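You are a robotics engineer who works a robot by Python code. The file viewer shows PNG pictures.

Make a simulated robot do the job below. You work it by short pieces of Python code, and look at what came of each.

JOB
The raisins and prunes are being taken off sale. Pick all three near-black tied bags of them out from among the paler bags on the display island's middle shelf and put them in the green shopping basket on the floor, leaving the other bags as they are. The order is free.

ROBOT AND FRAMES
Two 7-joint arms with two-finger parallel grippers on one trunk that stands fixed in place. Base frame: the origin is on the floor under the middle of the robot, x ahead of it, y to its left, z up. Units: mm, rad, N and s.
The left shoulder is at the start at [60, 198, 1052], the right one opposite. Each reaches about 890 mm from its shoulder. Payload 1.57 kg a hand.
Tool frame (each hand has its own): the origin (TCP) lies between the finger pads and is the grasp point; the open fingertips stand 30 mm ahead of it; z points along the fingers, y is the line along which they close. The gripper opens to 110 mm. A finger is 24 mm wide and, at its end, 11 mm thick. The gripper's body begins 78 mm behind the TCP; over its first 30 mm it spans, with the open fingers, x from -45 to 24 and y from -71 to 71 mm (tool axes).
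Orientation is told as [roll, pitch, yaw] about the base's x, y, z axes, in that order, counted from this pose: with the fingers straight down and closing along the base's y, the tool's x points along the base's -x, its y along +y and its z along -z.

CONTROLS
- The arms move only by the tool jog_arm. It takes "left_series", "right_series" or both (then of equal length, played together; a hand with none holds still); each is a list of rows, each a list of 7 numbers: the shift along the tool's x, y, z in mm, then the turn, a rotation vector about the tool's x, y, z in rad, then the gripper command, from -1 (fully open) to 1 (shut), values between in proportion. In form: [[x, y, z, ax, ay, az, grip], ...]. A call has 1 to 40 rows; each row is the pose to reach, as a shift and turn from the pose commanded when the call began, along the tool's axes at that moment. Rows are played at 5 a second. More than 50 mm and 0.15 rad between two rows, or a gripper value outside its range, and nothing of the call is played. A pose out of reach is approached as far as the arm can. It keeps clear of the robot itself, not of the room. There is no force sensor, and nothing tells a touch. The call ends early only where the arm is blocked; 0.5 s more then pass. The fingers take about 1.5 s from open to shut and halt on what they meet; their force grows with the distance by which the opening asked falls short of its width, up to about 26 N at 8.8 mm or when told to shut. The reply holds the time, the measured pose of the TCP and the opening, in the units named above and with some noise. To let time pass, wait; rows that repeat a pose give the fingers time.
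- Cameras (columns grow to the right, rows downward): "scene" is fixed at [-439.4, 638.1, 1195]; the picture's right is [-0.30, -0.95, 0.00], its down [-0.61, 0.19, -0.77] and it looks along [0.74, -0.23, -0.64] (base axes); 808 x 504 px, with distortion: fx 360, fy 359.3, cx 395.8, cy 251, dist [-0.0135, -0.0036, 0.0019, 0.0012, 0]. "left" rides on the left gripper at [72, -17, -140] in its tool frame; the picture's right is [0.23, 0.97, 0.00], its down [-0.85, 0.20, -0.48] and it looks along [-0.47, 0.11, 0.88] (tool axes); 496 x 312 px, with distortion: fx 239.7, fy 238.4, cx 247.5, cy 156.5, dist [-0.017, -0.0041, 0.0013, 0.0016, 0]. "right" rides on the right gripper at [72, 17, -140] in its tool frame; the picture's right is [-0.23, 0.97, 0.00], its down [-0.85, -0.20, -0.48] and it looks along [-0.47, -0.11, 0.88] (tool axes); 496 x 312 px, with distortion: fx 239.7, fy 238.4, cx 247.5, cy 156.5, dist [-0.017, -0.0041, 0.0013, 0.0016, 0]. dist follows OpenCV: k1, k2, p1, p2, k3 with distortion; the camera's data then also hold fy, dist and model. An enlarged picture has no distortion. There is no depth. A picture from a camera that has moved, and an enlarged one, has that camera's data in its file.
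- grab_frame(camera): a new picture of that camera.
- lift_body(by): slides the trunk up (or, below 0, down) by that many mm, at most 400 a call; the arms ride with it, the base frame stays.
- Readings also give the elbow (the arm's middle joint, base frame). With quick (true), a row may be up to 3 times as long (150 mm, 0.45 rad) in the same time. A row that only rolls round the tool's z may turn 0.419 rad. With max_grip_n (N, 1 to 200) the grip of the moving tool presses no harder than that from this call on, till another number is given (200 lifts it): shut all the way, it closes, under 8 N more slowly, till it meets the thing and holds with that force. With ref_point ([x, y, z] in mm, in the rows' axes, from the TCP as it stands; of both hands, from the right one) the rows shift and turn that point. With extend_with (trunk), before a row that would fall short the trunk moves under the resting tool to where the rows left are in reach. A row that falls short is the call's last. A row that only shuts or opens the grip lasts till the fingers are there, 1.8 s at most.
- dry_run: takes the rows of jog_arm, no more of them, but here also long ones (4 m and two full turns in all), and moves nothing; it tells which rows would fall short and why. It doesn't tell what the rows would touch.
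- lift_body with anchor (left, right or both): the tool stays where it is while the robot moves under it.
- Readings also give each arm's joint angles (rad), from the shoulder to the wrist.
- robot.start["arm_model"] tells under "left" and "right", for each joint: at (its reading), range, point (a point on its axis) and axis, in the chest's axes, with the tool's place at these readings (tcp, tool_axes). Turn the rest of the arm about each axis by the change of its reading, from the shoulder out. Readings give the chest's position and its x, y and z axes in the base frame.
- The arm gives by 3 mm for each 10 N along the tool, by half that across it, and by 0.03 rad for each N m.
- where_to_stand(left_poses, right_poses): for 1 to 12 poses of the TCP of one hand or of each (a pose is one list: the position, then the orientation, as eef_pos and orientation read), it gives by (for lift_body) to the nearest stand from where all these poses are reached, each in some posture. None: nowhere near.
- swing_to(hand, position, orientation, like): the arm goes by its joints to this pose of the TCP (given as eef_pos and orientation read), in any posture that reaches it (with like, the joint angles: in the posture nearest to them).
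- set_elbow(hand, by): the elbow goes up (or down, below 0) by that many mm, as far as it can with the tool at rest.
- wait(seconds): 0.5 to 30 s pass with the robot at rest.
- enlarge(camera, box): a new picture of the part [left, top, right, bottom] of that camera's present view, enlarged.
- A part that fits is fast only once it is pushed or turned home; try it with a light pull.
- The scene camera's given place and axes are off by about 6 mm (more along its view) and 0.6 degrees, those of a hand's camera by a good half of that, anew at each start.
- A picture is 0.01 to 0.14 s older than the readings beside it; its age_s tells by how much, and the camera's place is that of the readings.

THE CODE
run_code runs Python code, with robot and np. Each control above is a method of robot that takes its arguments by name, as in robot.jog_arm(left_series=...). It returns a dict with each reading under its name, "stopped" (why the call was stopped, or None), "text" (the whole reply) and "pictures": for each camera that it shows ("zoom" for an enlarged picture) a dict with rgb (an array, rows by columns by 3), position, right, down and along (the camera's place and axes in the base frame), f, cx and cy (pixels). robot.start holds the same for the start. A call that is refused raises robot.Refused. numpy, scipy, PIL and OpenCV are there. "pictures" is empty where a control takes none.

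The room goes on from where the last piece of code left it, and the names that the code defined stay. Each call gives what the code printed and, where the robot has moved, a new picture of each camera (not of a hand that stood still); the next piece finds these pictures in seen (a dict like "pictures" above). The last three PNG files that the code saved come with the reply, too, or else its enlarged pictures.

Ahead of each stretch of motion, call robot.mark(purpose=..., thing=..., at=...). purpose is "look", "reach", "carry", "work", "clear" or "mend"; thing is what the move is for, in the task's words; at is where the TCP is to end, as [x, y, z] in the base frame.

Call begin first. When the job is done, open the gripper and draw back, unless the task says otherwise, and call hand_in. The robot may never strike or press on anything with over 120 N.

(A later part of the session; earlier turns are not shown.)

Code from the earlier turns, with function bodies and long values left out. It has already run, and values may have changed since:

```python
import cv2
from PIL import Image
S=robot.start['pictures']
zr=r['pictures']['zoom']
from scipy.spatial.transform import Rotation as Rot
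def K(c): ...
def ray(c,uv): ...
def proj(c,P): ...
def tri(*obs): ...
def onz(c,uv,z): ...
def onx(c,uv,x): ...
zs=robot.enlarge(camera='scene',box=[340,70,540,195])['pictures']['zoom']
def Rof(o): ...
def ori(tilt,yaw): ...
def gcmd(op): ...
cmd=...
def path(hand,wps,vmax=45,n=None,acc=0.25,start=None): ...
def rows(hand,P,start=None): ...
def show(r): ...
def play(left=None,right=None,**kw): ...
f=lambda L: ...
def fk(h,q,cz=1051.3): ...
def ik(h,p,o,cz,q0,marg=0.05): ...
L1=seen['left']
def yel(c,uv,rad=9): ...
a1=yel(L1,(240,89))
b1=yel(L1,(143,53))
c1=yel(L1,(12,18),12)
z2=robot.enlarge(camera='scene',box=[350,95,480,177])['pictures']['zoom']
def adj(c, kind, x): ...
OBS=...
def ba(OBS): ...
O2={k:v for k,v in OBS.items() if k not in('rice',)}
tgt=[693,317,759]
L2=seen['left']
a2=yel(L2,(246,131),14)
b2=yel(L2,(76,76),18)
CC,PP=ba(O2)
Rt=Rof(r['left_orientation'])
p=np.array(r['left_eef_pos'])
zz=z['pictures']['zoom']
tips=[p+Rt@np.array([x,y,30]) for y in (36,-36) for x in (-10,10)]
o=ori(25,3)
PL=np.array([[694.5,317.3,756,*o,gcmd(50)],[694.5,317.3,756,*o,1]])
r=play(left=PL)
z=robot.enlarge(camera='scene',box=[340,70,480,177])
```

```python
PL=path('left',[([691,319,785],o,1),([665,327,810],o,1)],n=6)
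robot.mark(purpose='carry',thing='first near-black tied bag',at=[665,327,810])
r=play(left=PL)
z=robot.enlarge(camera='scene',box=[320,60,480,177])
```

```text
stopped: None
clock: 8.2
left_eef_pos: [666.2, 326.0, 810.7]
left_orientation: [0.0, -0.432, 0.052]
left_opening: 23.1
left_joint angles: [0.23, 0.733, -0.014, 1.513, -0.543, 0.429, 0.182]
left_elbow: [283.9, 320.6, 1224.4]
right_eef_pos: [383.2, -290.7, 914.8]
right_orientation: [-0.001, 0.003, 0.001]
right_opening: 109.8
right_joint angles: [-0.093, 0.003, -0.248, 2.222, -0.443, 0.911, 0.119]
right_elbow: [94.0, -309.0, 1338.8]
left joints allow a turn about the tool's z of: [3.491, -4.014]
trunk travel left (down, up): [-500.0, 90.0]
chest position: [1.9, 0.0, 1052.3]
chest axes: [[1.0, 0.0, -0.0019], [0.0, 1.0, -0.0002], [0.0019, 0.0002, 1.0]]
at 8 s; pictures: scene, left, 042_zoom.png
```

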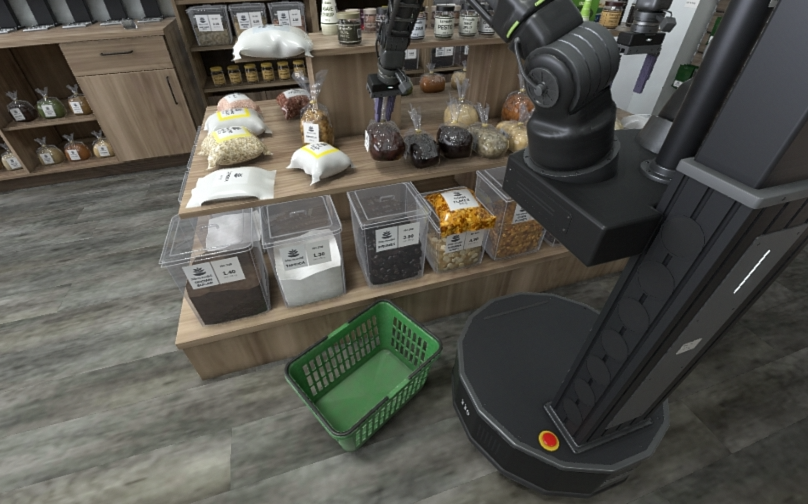

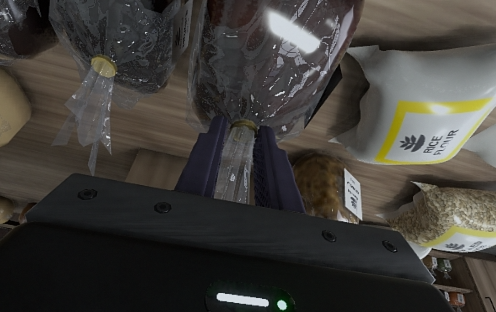

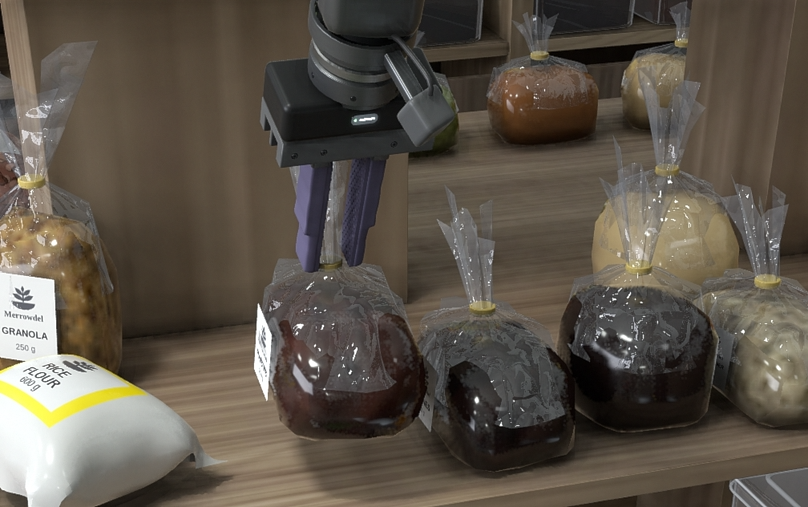

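```python
L3=seen['left']
im=Image.fromarray(S['left']['rgb']).crop((190,0,370,75)).resize((1080,450),Image.BICUBIC);im.save('lb.png')
zb2=robot.enlarge(camera='scene',box=[275,290,455,460])['pictures']['zoom']
Image.fromarray(zb2['rgb']).resize((zb2['rgb'].shape[1]*2,zb2['rgb'].shape[0]*2),Image.BICUBIC).save('sb.png')
print(zb2['rgb'].shape)
```

```text
(507, 808, 3)
at 8 s; pictures: lb.png, sb.png
```

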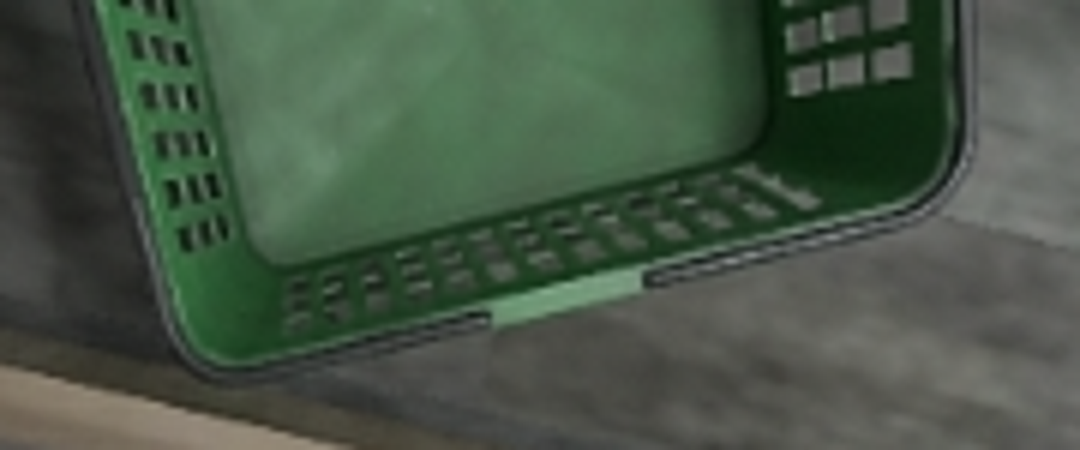

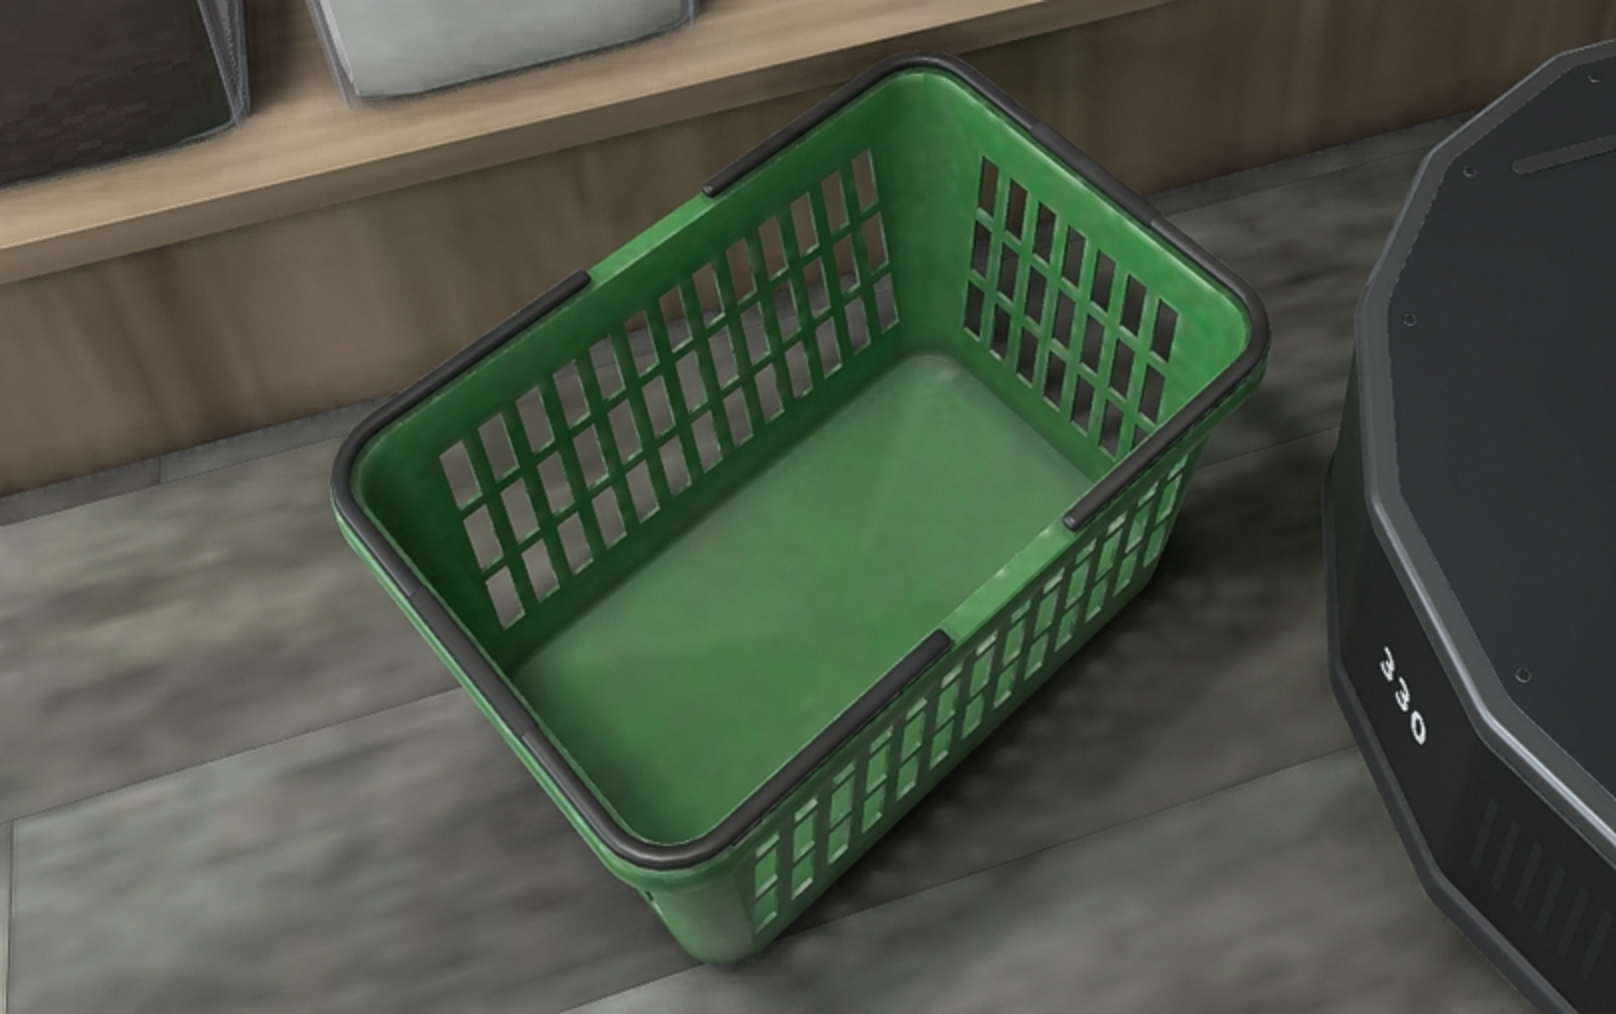

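```python
lb=lambda u,v:(190+(u+.5)/6-.5,(v+.5)/6-.5)
sb2=lambda u,v:((u+.5)/2-.5,(v+.5)/2-.5)
O2['h1']=[('s',zb2,sb2(708,190)),('l',S['left'],lb(492,319))]
O2['h2']=[('s',zb2,sb2(586,277)),('l',S['left'],lb(644,281))]
O2['B']=O2['B'][:3]+[('l',L3,yel(L3,(103,66),14))]
CC,PP=ba(O2)
for k,v in PP.items():print(k,v)
zA=adj(zb2,'s',CC['s']);lA=adj(S['left'],'l',CC['l'])
h=(PP['h1'][2]+PP['h2'][2])/2
H=np.array([onz(zA,sb2(*uv),h) for uv in [(708,190),(586,277),(1071,522),(944,637)]]);print(H)
bc=H.mean(0)[:2];d=(H[0]+H[1]-H[2]-H[3])[:2];print('w',np.linalg.norm(d)/2);bs=d/np.linalg.norm(d)
e=onz(zA,sb2(380,415),h)-onz(zA,sb2(880,75),h);print('long dir',e/np.linalg.norm(e)*100,np.degrees(np.arctan2(-e[0],e[1])))
bl=np.array([-bs[1],bs[0]]);print(bc,bs*100,np.degrees(np.arctan2(bs[1],bs[0])))
loc=lambda p:np.array([(p[:2]-bc)@bl,(p[:2]-bc)@bs])
print('handle ends',[loc(onz(zA,sb2(*uv),h)) for uv in [(1040,130),(1160,222),(415,595),(530,735)]])
print('floor scene',[loc(onz(zA,sb2(*uv),5)) for uv in [(530,658),(700,520),(890,368),(970,368),(1090,478)]])
print('floor left',[loc(onz(lA,lb(*uv),5)) for uv in [(190,20),(240,220),(320,260),(730,158),(768,100),(762,10)]])
print('outer bottom',[loc(onz(zA,sb2(*uv),0)) for uv in [(770,945),(1140,595)]])
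```

```text
cost 6.596151273156983 [ 0.2  0.2 -0.1 -0.7  0.5  1.3  0.4  0.1  0.1  0.1  0.1  0.  -0.3  0.4
  0.5 -0.4 -0.4  0.5] 1.3221489020995096
A [703.8 318.3 728.3]
B [698.9 192.2 720.2]
C [688.2  62.4 740.3]
corner [564.6 968.4 623.7]
low [ 442.4 1104.3  230.5]
logo [548.2  94.9 535.6]
rice2 [575.7 586.8 646.4]
h1 [359.9 556.6 227.8]
h2 [324.2 632.7 223.3]
[[361.6 556.3 225.5]
 [322.6 633.4 225.5]
 [ 99.  427.6 225.5]
 [ 60.9 505.4 225.5]]
w 291.8724046863591
long dir [-42.7  90.4  -0. ] 25.294769723252568
[211.  530.7] [89.8 44. ] 26.08924156842918
handle ends [array([-211.9,   45.1]), array([-212.8,  -50.3]), array([213.5,  48.7]), array([212.8, -47.8])]
floor scene [array([148.2, 101.7]), array([ 22.4, 102.8]), array([-134.2,  103. ]), array([-171.7,   66.6]), array([-170.2,  -43.8])]
floor left [array([-177.4,  -45.4]), array([-176.2,   71.2]), array([-130.5,  106.7]), array([141.7, 107.3]), array([168.8,  79.6]), array([169.9,  29.3])]
outer bottom [array([ 146.6, -115.7]), array([-137.8, -117. ])]
at 8 s; pictures: none, as the robot has not moved
```

```python
def ortho(c,z,xr=(560,820),yr=(-60,420),s=2.0):
    xs=np.arange(xr[1],xr[0],-1/s);ys=np.arange(yr[1],yr[0],-1/s)
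    X,Y=np.meshgrid(xs,ys,indexing='ij')
    uv=proj(c,np.stack([X.ravel(),Y.ravel(),np.full(X.size,z)],1)).reshape(*X.shape,2).astype(np.float32)
    im=cv2.remap(c['rgb'],uv[...,0],uv[...,1],cv2.INTER_CUBIC)
    im=(255*(im/255.)**0.6).astype(np.uint8)
    for x in range(int(np.ceil(xr[0]/50))*50,xr[1],50):
        v=int((xr[1]-x)*s);cv2.line(im,(0,v),(im.shape[1],v),(0,255,255),1);cv2.putText(im,str(x),(2,v-2),0,0.4,(255,255,0))
    for y in range(int(np.ceil(yr[0]/50))*50,yr[1],50):
        u=int((yr[1]-y)*s);cv2.line(im,(u,0),(u,im.shape[0]),(0,255,255),1);cv2.putText(im,str(y),(u+2,12),0,0.4,(255,255,0))
    return im
Image.fromarray(np.vstack([ortho(adj(L1,'l',CC['l']),670),ortho(adj(S['right'],'r',CC['r']),670)])).save('top.png')
```

```text
at 8 s; pictures: top.png
```

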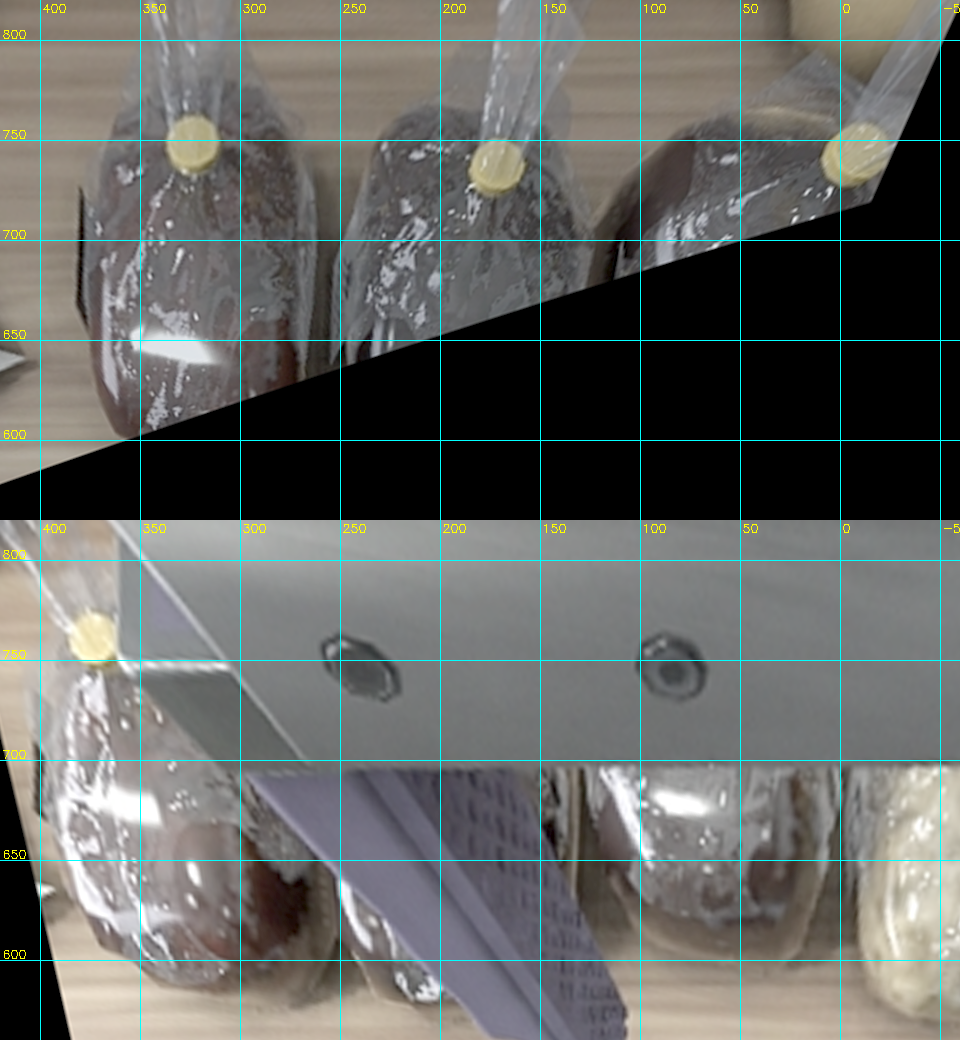

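```python
def bp(a,b,z): return np.r_[bc+a*bl+b*bs,z]
np.set_printoptions(precision=2,suppress=True)
qn=np.array(r['left_joint angles'])
for by in (-220,-250,-280):
    print(by)
    for n,p,oo in [('placeA',bp(114,25,138),ori(20,28)),('placeC',bp(-114,25,150),ori(20,26)),('pickB',[692,192,748],ori(25,-5)),('pickC',[682,62,768],ori(25,-3)),('liftC',[675,64,810],ori(25,-3)),('preC',[615,66,880],ori(25,-3)),('via',[450,330,780],ori(25,10))]:
        q,e=ik('left',np.array(p,float),oo,1052+by,qn);pts=fk('left',q,1052+by)[2]
        print('  ',n,q,round(e,1),'reach',round(np.linalg.norm(pts[5]-pts[1])))
np.set_printoptions(precision=1,suppress=True)
PL=path('left',[([500,400,812],ori(24,10),1),([300,560,760],ori(21,22),1),(bp(114,25,665),ori(20,28),1)],vmax=44)
print(len(PL),PL[:,:3],robot.dry_run(left_series=rows('left',PL))['text'])
```

```text
-220
   placeA [ 1.35  1.67 -0.29  0.81 -1.66 -0.41  1.  ] 0.0 reach 620
   placeC [ 0.85  1.6  -0.33  1.5  -0.36 -0.58  0.01] 0.0 reach 519
   pickB [-0.02  0.63  0.09  1.36 -0.52  0.8   0.22] 0.0 reach 546
   pickC [-0.3   0.72  0.04  1.29 -0.6   0.89  0.52] 0.0 reach 558
   liftC [-0.31  0.67  0.07  1.25 -0.58  0.98  0.5 ] 0.0 reach 564
   preC [-0.33  0.45  0.15  1.39 -0.6   1.1   0.55] 0.0 reach 541
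   via [ 0.21 -0.2   0.03  2.22 -0.5   0.66  0.25] 0.0 reach 352
-250
   placeA [ 1.29  1.55 -0.33  1.01 -1.47 -0.44  0.84] 0.0 reach 598
   placeC [ 0.82  1.5  -0.33  1.63 -0.35 -0.61  0.01] 0.0 reach 493
   pickB [-0.03  0.6   0.1   1.31 -0.51  0.87  0.21] 0.0 reach 554
   pickC [-0.31  0.7   0.06  1.23 -0.58  0.96  0.5 ] 0.0 reach 567
   liftC [-0.32  0.66  0.09  1.18 -0.57  1.06  0.47] 0.0 reach 575
   preC [-0.34  0.46  0.16  1.3  -0.59  1.18  0.52] 0.0 reach 556
   via [ 0.19 -0.23  0.05  2.16 -0.47  0.76  0.23] 0.0 reach 367
-280
   placeA [ 1.36  1.41 -0.19  1.17 -1.51 -0.37  0.72] 0.0 reach 576
   placeC [ 0.79  1.41 -0.34  1.75 -0.35 -0.64  0.  ] 0.0 reach 468
   pickB [-0.05  0.59  0.12  1.25 -0.5   0.95  0.19] 0.0 reach 564
   pickC [-0.32  0.69  0.08  1.16 -0.57  1.04  0.47] 0.0 reach 577
   liftC [-0.33  0.66  0.1   1.09 -0.56  1.14  0.44] 0.0 reach 588
   preC [-0.37  0.47  0.17  1.19 -0.58  1.27  0.49] 0.0 reach 573
   via [ 0.17 -0.25  0.06  2.1  -0.44  0.85  0.21] 0.0 reach 384
18 [[661.5 328.1 810.1]
 [641.9 334.9 810.7]
 [606.7 348.3 811.4]
 [568.9 364.6 811.8]
 [532.  382.6 812. ]
 [495.9 402.4 812. ]
 [461.6 425.  809.7]
 [429.4 449.9 804.3]
 [398.5 475.9 796.6]
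 [368.5 502.4 787. ]
 [338.7 528.5 775.9]
 [308.5 553.5 763.6]
 [277.9 576.5 748.6]
 [249.1 597.7 728.3]
 [221.9 617.2 704.4]
 [198.2 633.9 680.7]
 [185.5 642.6 667.3]
 [183.4 644.  665. ]] every row is in reach
at 8 s; pictures: scene
```

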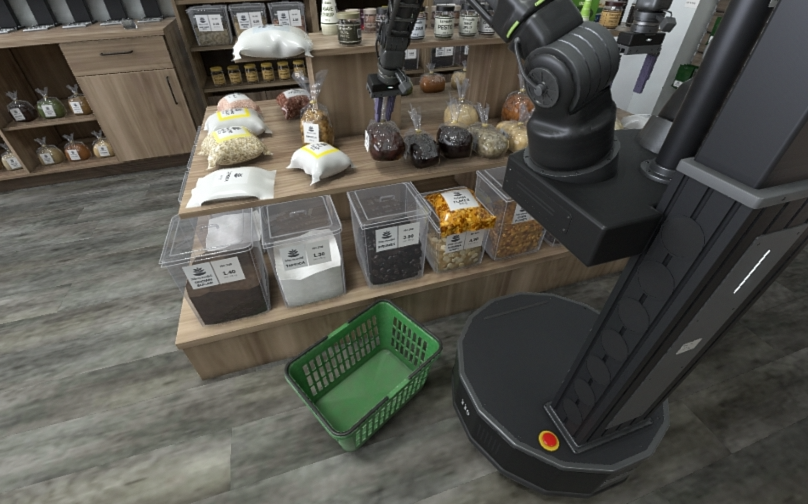

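```python
robot.mark(purpose='carry',thing='first near-black tied bag to the green basket',at=[float(v) for v in bp(114,25,415)])
r=play(left=PL)
if r['stopped'] is None and r['left_opening']>15:
    c0=np.array(r['chest position'])
    r=robot.lift_body(by=-250);show(r)
    dz=r['chest position'][2]-c0[2]
    for hnd in cmd: cmd[hnd]['p']=cmd[hnd]['p']+[0,0,dz]
    print(cmd)
    z=robot.enlarge(camera='scene',box=[220,200,480,460])
```

```text
stopped: None
clock: 12.7
left_eef_pos: [185.5, 641.6, 667.4]
left_orientation: [0.003, -0.351, 0.483]
left_opening: 23.1
left_joint angles: [1.904, 0.672, 0.548, 1.888, -0.26, 0.129, -0.873]
left_elbow: [8.7, 472.1, 1188.3]
right_eef_pos: [382.1, -290.1, 917.3]
right_orientation: [-0.002, 0.003, 0.001]
right_opening: 109.8
right_joint angles: [-0.093, 0.007, -0.248, 2.22, -0.442, 0.911, 0.119]
right_elbow: [99.9, -309.0, 1339.6]
left joints allow a turn about the tool's z of: [2.967, -5.236]
trunk travel left (down, up): [-500.0, 90.0]
chest position: [0.2, 1.1, 1052.5]
chest axes: [[1.0, 0.0, -0.0005], [0.0, 1.0, -0.001], [0.0005, 0.001, 1.0]]
stopped: None
clock: 16.3
left_eef_pos: [185.9, 641.0, 419.0]
left_orientation: [0.003, -0.351, 0.483]
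left_opening: 23.1
left_joint angles: [1.918, 0.679, 0.565, 1.89, -0.344, 0.131, -0.796]
left_elbow: [2.5, 471.2, 936.5]
right_eef_pos: [382.8, -292.1, 666.0]
right_orientation: [-0.002, 0.003, 0.001]
right_opening: 109.8
right_joint angles: [-0.099, 0.009, -0.257, 2.22, -0.443, 0.908, 0.117]
right_elbow: [95.4, -308.3, 1093.5]
trunk travel left (down, up): [-250.0, 340.0]
chest position: [-0.6, 0.1, 803.0]
chest axes: [[1.0, 0.0, -0.0004], [0.0, 1.0, -0.001], [0.0004, 0.001, 1.0]]
{'left': {'p': array([183.4, 644. , 415.5]), 'o': array([ 0. , -0.3,  0.5]), 'g': 1.0}, 'right': {'p': array([ 383. , -290.9,  665.2]), 'o': array([0., 0., 0.]), 'g': -1.0}}
at 16 s; pictures: scene, right, left, 049_zoom.png
```

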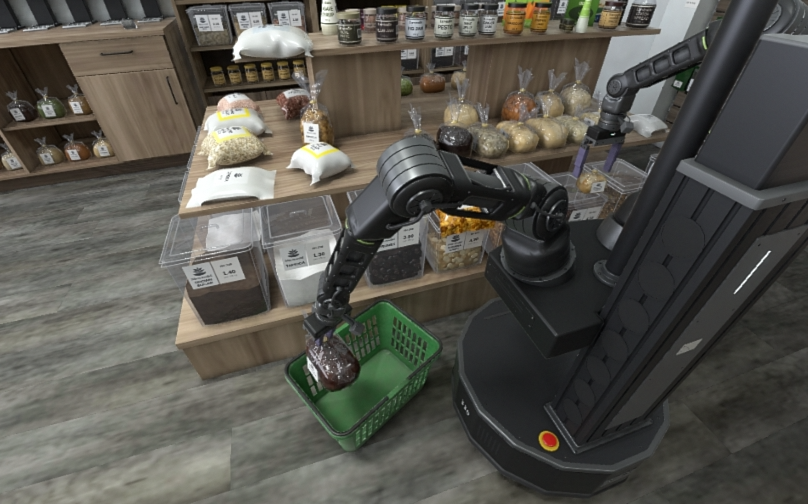

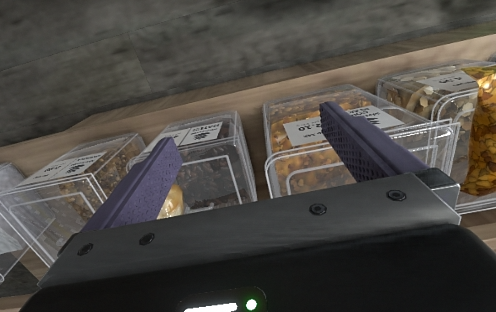

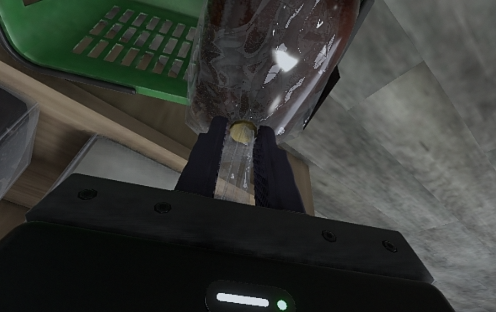

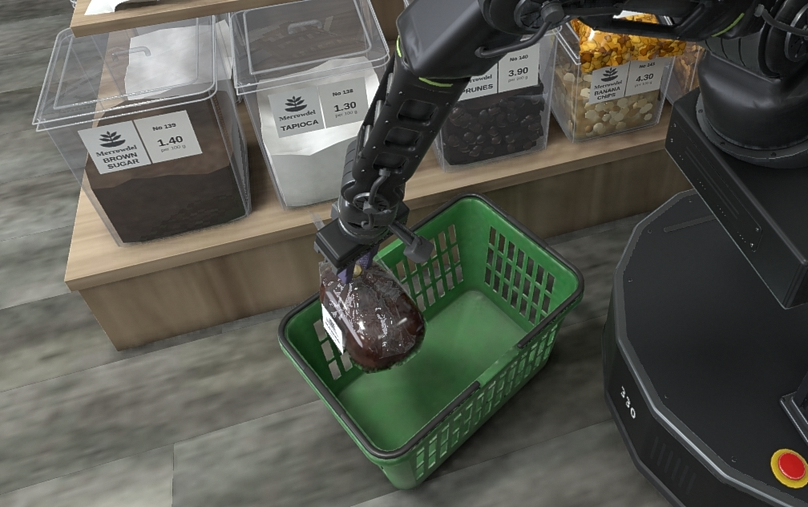

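```python
def sync(r,h='left'):
    cmd[h]['p']=np.array(r[h+'_eef_pos']);cmd[h]['o']=np.array(r[h+'_orientation'])
sync(r)
def outline(c,yaw,zs_=(10,45,85),a=78,b=57):
    t=np.linspace(0,2*np.pi,60);R=Rot.from_euler('z',yaw,degrees=True).as_matrix()
    out=[]
    for zz,k in zip(zs_,(0.85,1,0.75)):
        P=np.stack([k*a*np.sign(np.cos(t))*abs(np.cos(t))**.7,k*b*np.sign(np.sin(t))*abs(np.sin(t))**.7,0*t+zz],1)
        out.append(P@R.T+c)
    return out
def draw(c,kind,curves,name,sc_=1):
    ca=adj(c,kind,CC[kind]);im=np.ascontiguousarray(c['rgb']).copy()
    for P in curves: cv2.polylines(im,[proj(ca,P).round().astype(np.int32)],False,(255,255,0),1)
    Image.fromarray(im).save(name)
zq=robot.enlarge(camera='scene',box=[270,300,430,420])['pictures']['zoom']
p=cmd['left']['p']
draw(zq,'s',outline(p+np.r_[-10*bs,-133],26),'o.png')
PL=path('left',[(bp(113,22,141),ori(21,27),1)],n=11)
print(PL[:,2],robot.dry_run(left_series=rows('left',PL))['text'])
```

```text
[415.9 398.5 366.7 331.9 297.2 262.4 227.7 192.9 161.2 144.  141. ] every row is in reach
at 16 s; pictures: scene, o.png
```

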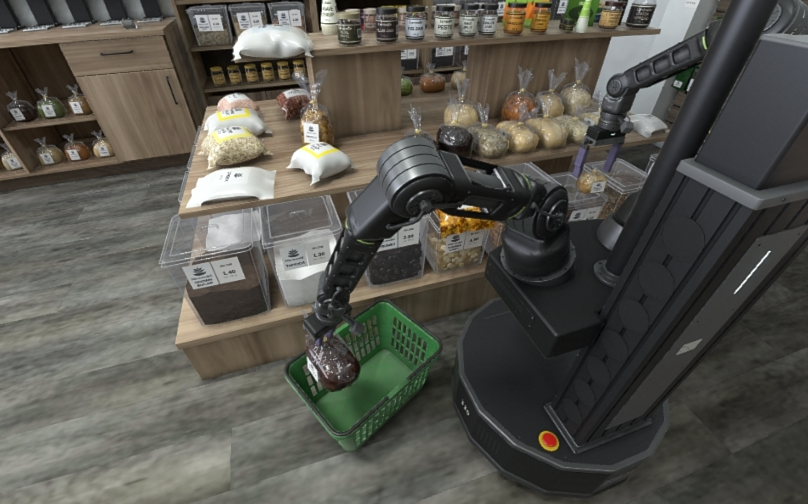

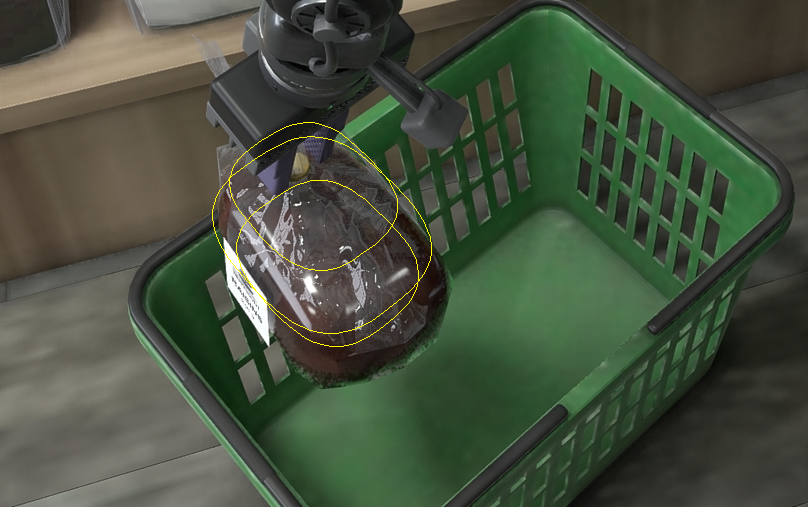

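```python
tg=bp(112,25,142)
PL=path('left',[(tg,ori(21,27),1)],n=11)
robot.mark(purpose='carry',thing='first near-black tied bag into the green basket',at=[float(v) for v in tg])
r=play(left=PL);print(tg)
zq=robot.enlarge(camera='scene',box=[260,300,460,460])['pictures']['zoom']
```

```text
stopped: None
clock: 19.6
left_eef_pos: [185.0, 641.1, 139.1]
left_orientation: [0.0, -0.365, 0.48]
left_opening: 23.0
left_joint angles: [1.777, 1.588, 0.534, 1.03, -0.518, 0.131, -0.976]
left_elbow: [15.4, 472.8, 666.1]
right_eef_pos: [382.4, -289.9, 665.5]
right_orientation: [-0.002, 0.003, 0.001]
right_opening: 109.8
right_joint angles: [-0.099, 0.01, -0.255, 2.22, -0.443, 0.906, 0.12]
right_elbow: [100.0, -310.1, 1091.9]
left joints allow a turn about the tool's z of: [2.443, -5.236]
trunk travel left (down, up): [-250.0, 340.0]
chest position: [-0.6, 0.1, 803.0]
chest axes: [[1.0, 0.0, -0.0004], [0.0, 1.0, -0.001], [0.0004, 0.001, 1.0]]
[184.2 642.3 142. ]
at 20 s; pictures: scene, left, 055_zoom.png
```

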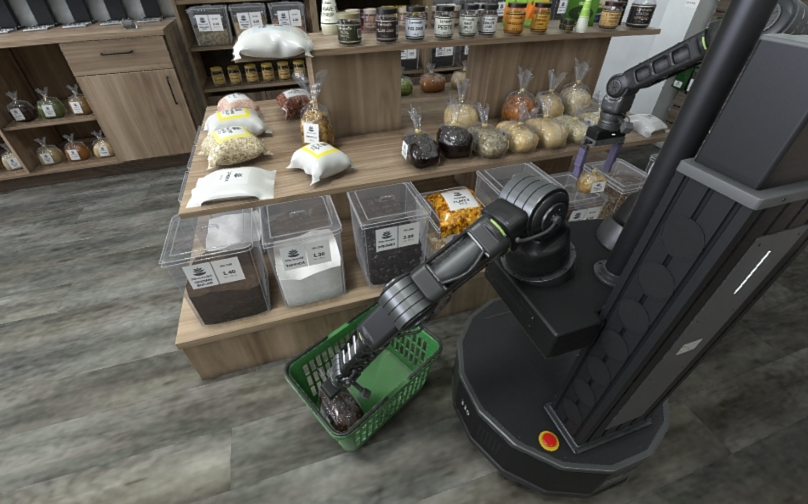

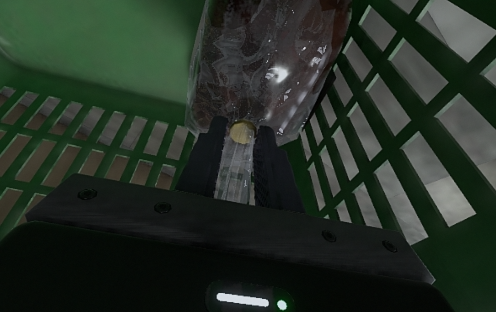

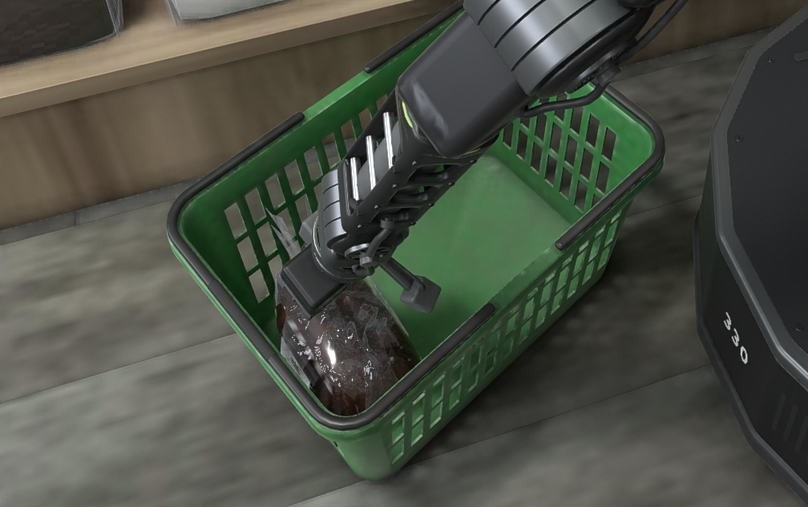

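```python
c=cmd['left'];g=gcmd(72)
st=dict(p=c['p'].copy(),o=c['o'].copy(),g=g)
up=bp(100,28,330)
P1=np.array([[*c['p'],*c['o'],g]])
P2=path('left',[(bp(112,25,230),ori(21,27),g),(up,ori(21,26),g)],n=7,start=st)
PL=np.vstack([P1,P2]);print(PL[:,:3])
robot.mark(purpose='clear',thing='first near-black tied bag',at=[float(v) for v in up])
r=play(left=PL)
zq=robot.enlarge(camera='scene',box=[260,300,460,460])['pictures']['zoom']
```

```text
[[184.2 642.3 142. ]
 [184.2 642.3 146.1]
 [184.2 642.3 169.8]
 [184.2 642.3 213. ]
 [185.2 641.1 260.2]
 [189.  636.6 302.9]
 [191.7 633.4 326. ]
 [192.2 632.8 330. ]]
stopped: None
clock: 22.8
left_eef_pos: [193.3, 634.9, 327.5]
left_orientation: [-0.006, -0.363, 0.459]
left_opening: 71.7
left_joint angles: [1.819, 0.935, 0.463, 1.73, -0.419, 0.037, -0.812]
left_elbow: [8.1, 499.9, 861.7]
right_eef_pos: [382.3, -290.0, 665.4]
right_orientation: [-0.002, 0.003, 0.001]
right_opening: 109.8
right_joint angles: [-0.099, 0.01, -0.255, 2.22, -0.443, 0.906, 0.12]
right_elbow: [100.0, -310.1, 1091.9]
left joints allow a turn about the tool's z of: [3.142, -5.411]
trunk travel left (down, up): [-250.0, 340.0]
chest position: [-0.7, 0.0, 803.0]
chest axes: [[1.0, 0.0, -0.0004], [0.0, 1.0, -0.0009], [0.0004, 0.0009, 1.0]]
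at 23 s; pictures: scene, left, 058_zoom.png
```

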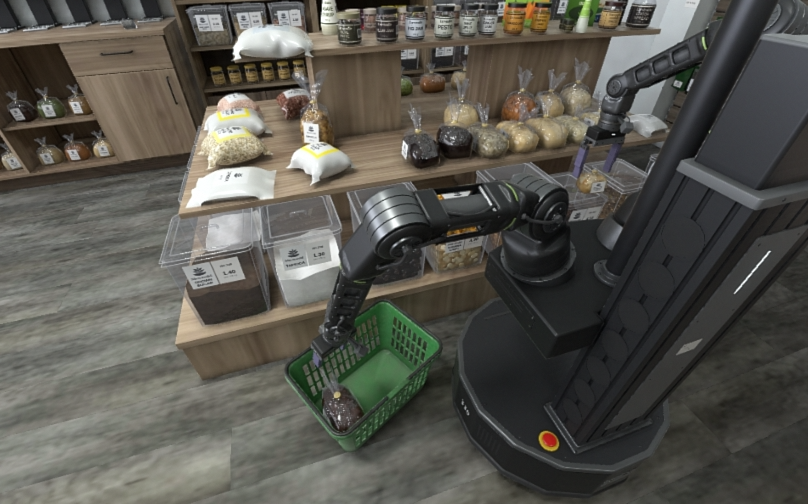

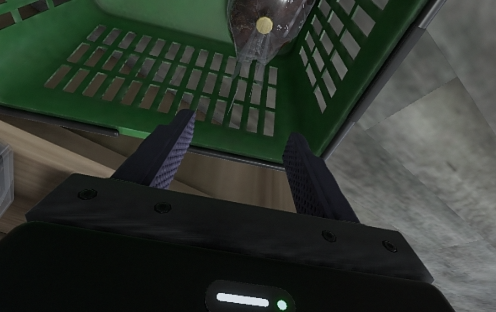

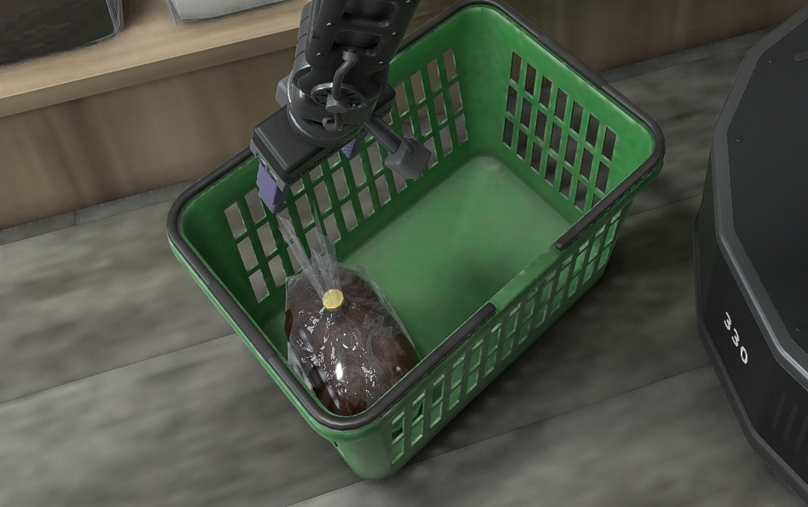

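```python
L4=seen['left']
tA,e=tri((adj(zq,'s',CC['s']),yel(zq,(333,298),12)),(adj(L4,'l',CC['l']),yel(L4,(264,25),10)));print(tA,e,loc(tA))
cmd['left']['p']=cmd['left']['p']+[1,0,-2.5]
pre=[600,195,842]
PL=path('left',[([290,560,560],ori(23,20),g),([430,390,770],ori(25,10),g),(pre,ori(25,0),g)],vmax=46)
print(len(PL),PL[:,:3])
d=robot.dry_run(left_series=rows('left',PL))['text'];print(d)
if d.startswith('every'):
    robot.mark(purpose='reach',thing='second near-black tied bag',at=pre)
    r=play(left=PL)
```

```text
[198.1 641.8  75.6] [1.1, 1.1] [105.5  37.2]
22 [[194.5 632.2 331.2]
 [201.6 628.6 352.1]
 [215.1 620.7 389.5]
 [230.5 610.  429.6]
 [246.7 597.4 468.8]
 [263.8 583.1 507. ]
 [281.9 567.3 544.2]
 [300.6 549.9 580.3]
 [318.9 530.  615.3]
 [337.2 508.  649.1]
 [355.9 484.1 681.3]
 [375.6 458.5 711.4]
 [396.9 431.  738.8]
 [420.2 401.7 762.4]
 [446.  371.1 781.1]
 [472.7 340.  797.7]
 [500.1 308.4 812.3]
 [528.1 276.4 824.5]
 [556.7 243.9 833.9]
 [583.1 214.1 839.7]
 [597.5 197.8 841.7]
 [600.  195.  842. ]]
every row is in reach
stopped: None
clock: 28.0
left_eef_pos: [600.2, 198.3, 841.5]
left_orientation: [-0.003, -0.434, 0.009]
left_opening: 71.7
left_joint angles: [1.958, -0.833, 1.529, 1.559, 0.7, 1.073, -0.449]
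left_elbow: [180.7, 84.6, 1067.4]
right_eef_pos: [381.7, -291.4, 665.9]
right_orientation: [-0.001, 0.003, 0.001]
right_opening: 109.8
right_joint angles: [-0.101, 0.005, -0.255, 2.22, -0.443, 0.909, 0.12]
right_elbow: [97.7, -309.4, 1088.7]
left joints allow a turn about the tool's z of: [2.967, -3.665]
trunk travel left (down, up): [-250.0, 340.0]
chest position: [1.9, -0.6, 801.4]
chest axes: [[1.0, 0.0, -0.0013], [0.0, 1.0, 0.0006], [0.0013, -0.0006, 1.0]]
at 28 s; pictures: scene, left
```

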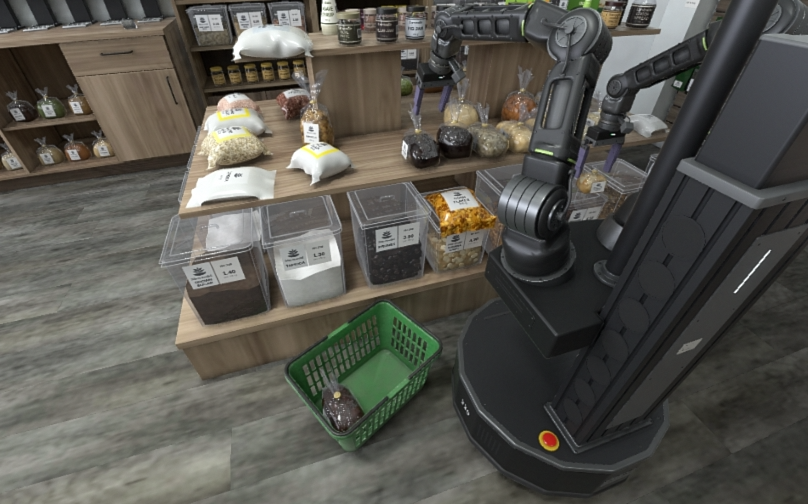

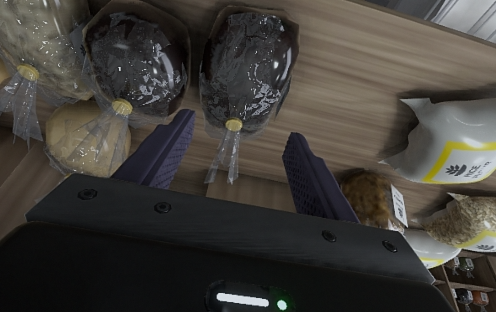

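```python
L5=seen['left'];rr=r
b5=yel(L5,(233,125),10);c5=yel(L5,(122,107),12);d5=yel(L5,(28,72),12)
O2['B']=O2['B'][:4]+[('l',L5,b5)];O2['C']=OBS['C']+[('l',L5,c5)]
O2['D']=[('s',zs,yel(zs,(583,223),13)),('l',L5,d5)]
CC,PP=ba(O2)
for k in 'ABCD':print(k,PP[k])
print(tri((L2,b2),(L5,b5)),tri((L1,c1),(L5,c5)))
Image.fromarray(ortho(adj(L5,'l',CC['l']),668,xr=(560,820),yr=(-80,300),s=2.5)).save('top.png')
z5=robot.enlarge(camera='left',box=[60,0,340,190])['pictures']['zoom'];Image.fromarray(z5['rgb']).resize((992,624),Image.BICUBIC).save('z5.png')
z6=robot.enlarge(camera='scene',box=[385,90,495,180])['pictures']['zoom'];Image.fromarray(z6['rgb']).save('z6.png')
```

```text
cost 8.681751151409808 [ 0.3  0.2 -0.2 -0.7  0.6  1.1  0.5  0.   0.   0.4  0.1 -0.4 -0.4  0.4
  0.5 -0.4 -0.5  0.5] 1.325225070899265
A [703.7 318.2 727.9]
B [700.1 191.  719.1]
C [688.7  61.2 740.9]
D [693.4 -63.9 714.7]
(array([701.6, 189.6, 719.1]), [1.3, 1.3]) (array([689.4,  59.9, 740.6]), [1.6, 1.6])
at 28 s; pictures: top.png, z5.png, z6.png
```

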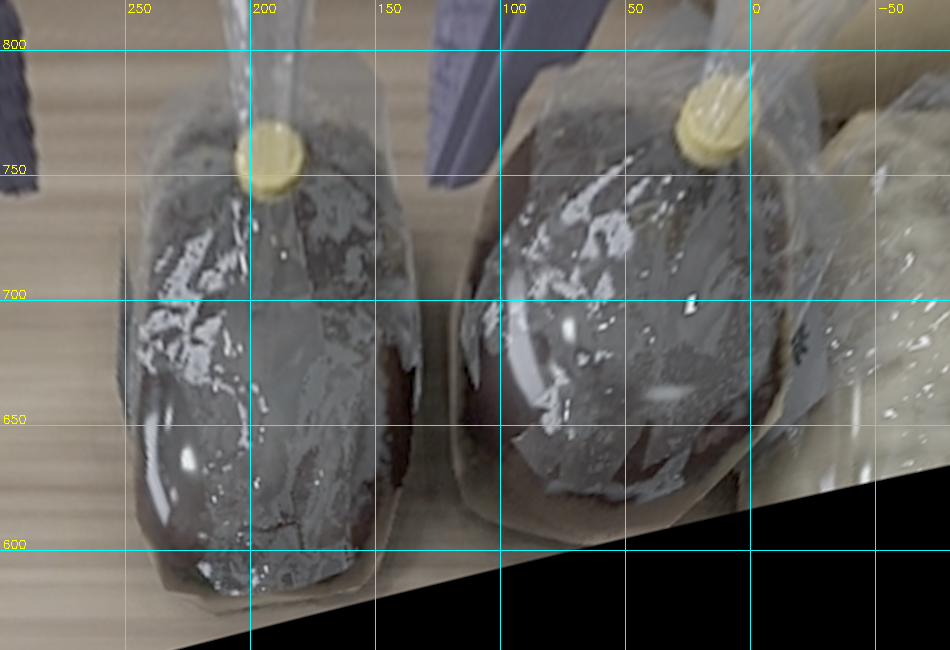

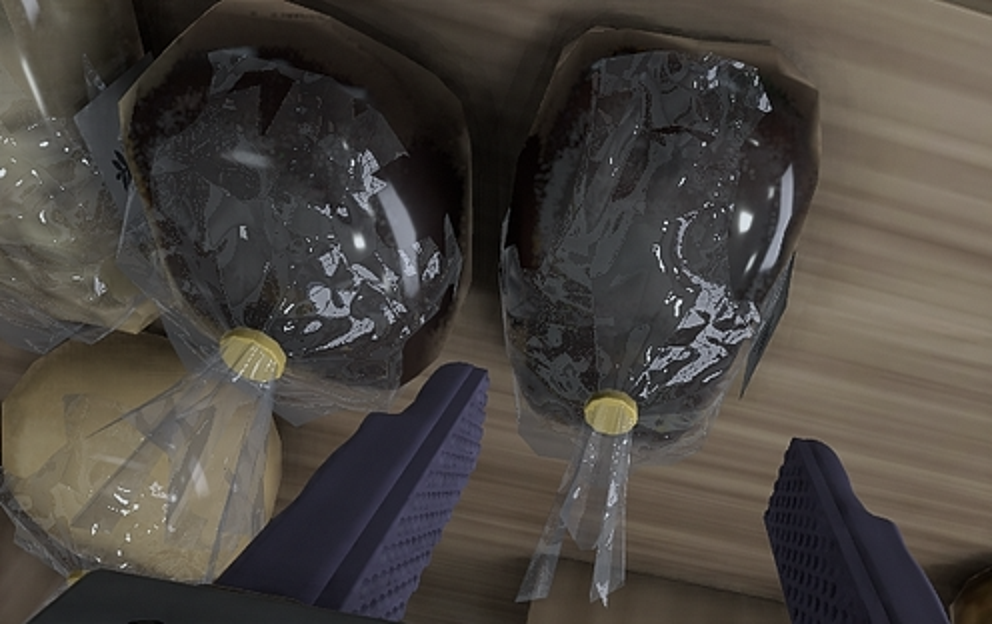

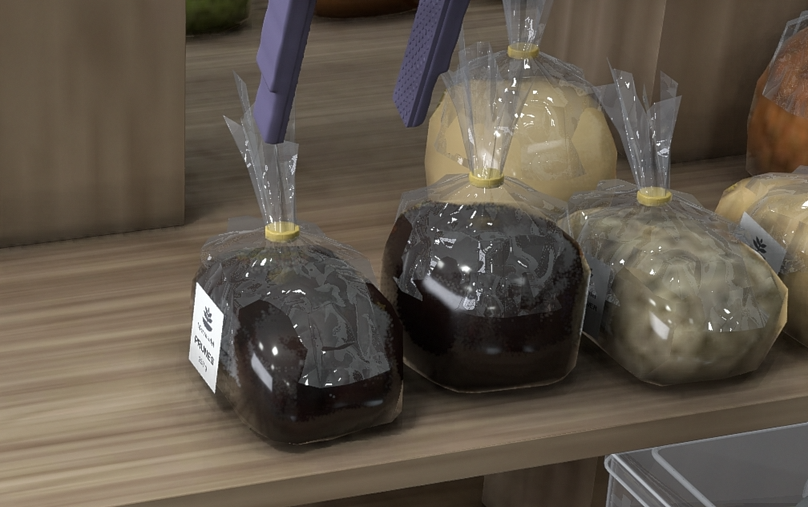

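```python
def axis(tie,views):
    N=[]
    for k,c,uv in views:
        o_,v=ray(adj(c,k,CC[k]),uv);n=np.cross(tie-o_,v);N.append(n/np.linalg.norm(n))
    u,s_,vt=np.linalg.svd(np.array(N));a=vt[-1]*np.sign(vt[-1][2])
    return np.degrees(np.arctan2(a[0],a[2])).round(1),np.degrees(np.arctan2(a[1],a[2])).round(1),s_.round(2)
print('B',axis(PP['B'],[('s',z6,(272,150)),('l',L5,(224,165)),('l',L3,(90,125)),('l',L2,(57,150))]))
print('C',axis(PP['C'],[('s',z6,(483,90)),('l',L5,(102,155))]))
print('A',axis(PP['A'],[('s',z2,(190,130)),('l',L1,(230,125)),('r',zr,(480,275))]))
sync(rr)
tgt=[695,191,744]
PL=path('left',[([660,193,795],ori(25,0),g),(tgt,ori(25,0),g)],n=8)
Pd=np.vstack([PL,[[690,193,785,*ori(25,0),1],[660,200,810,*ori(25,0),1],[500,300,800,*ori(25,8),1],[330,450,700,*ori(22,18),1],[*bp(0,25,420),*ori(21,26),1],[*bp(0,25,135),*ori(21,26),1]]])
print(robot.dry_run(left_series=rows('left',Pd))['text'])
```

```text
B (np.float64(39.6), np.float64(-2.8), array([2. , 0.4, 0.1]))
C (np.float64(-30.1), np.float64(20.9), array([1.4, 0. ]))
A (np.float64(27.5), np.float64(-1.0), array([1.6, 0.6, 0. ]))
left hand would fall short: row 6, 7, 8, 9 (row 6: joint 1 at its end (1 is at the shoulder); short by 17.0 mm and 0.0 rad; another posture of the arm reaches the last pose; with extend_with the robot looks for a place from which the rows are in reach)
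at 28 s; pictures: scene
```

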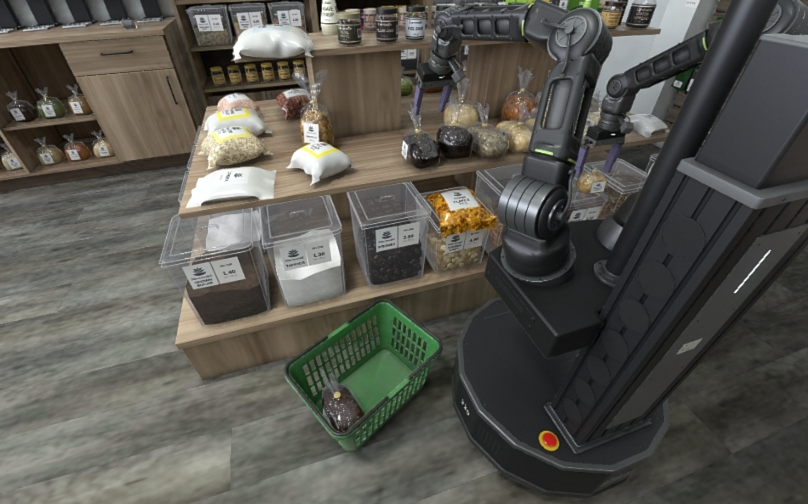

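```python
np.set_printoptions(precision=2,suppress=True)
qn=np.array(rr['left_joint angles']);cz=rr['chest position'][2]
print(fk('left',qn,cz)[0])
def sweep(qa,qb,n=11):
    for t in np.linspace(0,1,n):
        p,R,pts=fk('left',qa+(qb-qa)*t,cz);print(round(t,1),'tcp',p.round(),'tip',(p+30*R[:,2]).round(),'z',R[:,2].round(2),'wr',pts[5].round(),'el',pts[3].round())
for q_like in ([0,0.5,0.1,1.4,-0.5,0.9,0.2],[-0.3,0.5,0.5,1.4,-0.3,0.9,0.2]):
    qb,e=ik('left',np.array([610,195,845.]),ori(25,0),cz,np.array(q_like));print(qb,e);sweep(qn,qb)
np.set_printoptions(precision=1,suppress=True)
```

```text
[599.63 199.42 843.64]
[-0.1   0.29  0.13  1.51 -0.53  1.03  0.35] 0.00019651229279276183
0.0 tcp [600. 199. 844.] tip [612. 199. 816.] z [ 0.42 -0.   -0.91] wr [ 496.  200. 1064.] el [ 179.   86. 1065.]
0.1 tcp [580. 200. 923.] tip [596. 200. 897.] z [ 0.53  0.   -0.85] wr [ 451.  199. 1129.] el [ 131.  103. 1088.]
0.2 tcp [556. 211. 982.] tip [574. 210. 958.] z [ 0.61 -0.01 -0.8 ] wr [ 409.  214. 1175.] el [  90.  131. 1103.]
0.3 tcp [ 536.  229. 1018.] tip [556. 228. 995.] z [ 0.65 -0.04 -0.76] wr [ 377.  240. 1201.] el [  61.  166. 1110.]
0.4 tcp [ 526.  251. 1031.] tip [ 546.  248. 1009.] z [ 0.67 -0.08 -0.74] wr [ 362.  269. 1210.] el [  46.  206. 1112.]
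0.5 tcp [ 527.  268. 1025.] tip [ 547.  265. 1003.] z [ 0.67 -0.11 -0.74] wr [ 365.  295. 1204.] el [  46.  243. 1109.]
0.6 tcp [ 538.  276. 1002.] tip [557. 272. 979.] z [ 0.63 -0.14 -0.76] wr [ 384.  309. 1187.] el [  59.  275. 1103.]
0.7 tcp [556. 272. 968.] tip [574. 268. 944.] z [ 0.58 -0.15 -0.8 ] wr [ 414.  307. 1161.] el [  84.  297. 1095.]
0.8 tcp [576. 255. 927.] tip [592. 251. 901.] z [ 0.52 -0.13 -0.84] wr [ 449.  287. 1131.] el [ 115.  306. 1088.]
0.9 tcp [595. 228. 884.] tip [609. 226. 858.] z [ 0.47 -0.08 -0.88] wr [ 482.  249. 1098.] el [ 149.  300. 1081.]
1.0 tcp [610. 195. 845.] tip [623. 195. 818.] z [ 0.42 -0.   -0.91] wr [ 507.  195. 1065.] el [ 182.  281. 1076.]
[-0.06  0.29  0.18  1.51 -0.54  1.03  0.36] 0.00025657519485806457
0.0 tcp [600. 199. 844.] tip [612. 199. 816.] z [ 0.42 -0.   -0.91] wr [ 496.  200. 1064.] el [ 179.   86. 1065.]
0.1 tcp [580. 200. 921.] tip [596. 200. 896.] z [ 0.53  0.   -0.85] wr [ 452.  199. 1128.] el [ 132.  103. 1088.]
0.2 tcp [557. 210. 979.] tip [575. 210. 955.] z [ 0.6  -0.01 -0.8 ] wr [ 411.  213. 1173.] el [  92.  131. 1103.]
0.3 tcp [ 537.  229. 1015.] tip [556. 227. 992.] z [ 0.65 -0.04 -0.76] wr [ 380.  238. 1200.] el [  63.  166. 1110.]
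0.4 tcp [ 527.  249. 1028.] tip [ 547.  247. 1006.] z [ 0.67 -0.07 -0.74] wr [ 365.  267. 1209.] el [  48.  205. 1112.]
0.5 tcp [ 527.  266. 1022.] tip [ 547.  263. 1000.] z [ 0.66 -0.1  -0.75] wr [ 367.  292. 1203.] el [  48.  243. 1109.]
0.6 tcp [ 538.  275. 1000.] tip [557. 271. 977.] z [ 0.63 -0.13 -0.77] wr [ 385.  306. 1187.] el [  60.  274. 1103.]
0.7 tcp [556. 271. 967.] tip [573. 267. 943.] z [ 0.58 -0.14 -0.8 ] wr [ 414.  305. 1162.] el [  84.  297. 1095.]
0.8 tcp [576. 255. 927.] tip [592. 251. 901.] z [ 0.52 -0.13 -0.84] wr [ 449.  285. 1132.] el [ 115.  306. 1088.]
0.9 tcp [595. 228. 885.] tip [609. 226. 858.] z [ 0.47 -0.08 -0.88] wr [ 482.  248. 1099.] el [ 150.  302. 1081.]
1.0 tcp [610. 195. 845.] tip [623. 195. 818.] z [ 0.42 -0.   -0.91] wr [ 507.  195. 1065.] el [ 182.  283. 1074.]
at 28 s; pictures: none, as the robot has not moved
```

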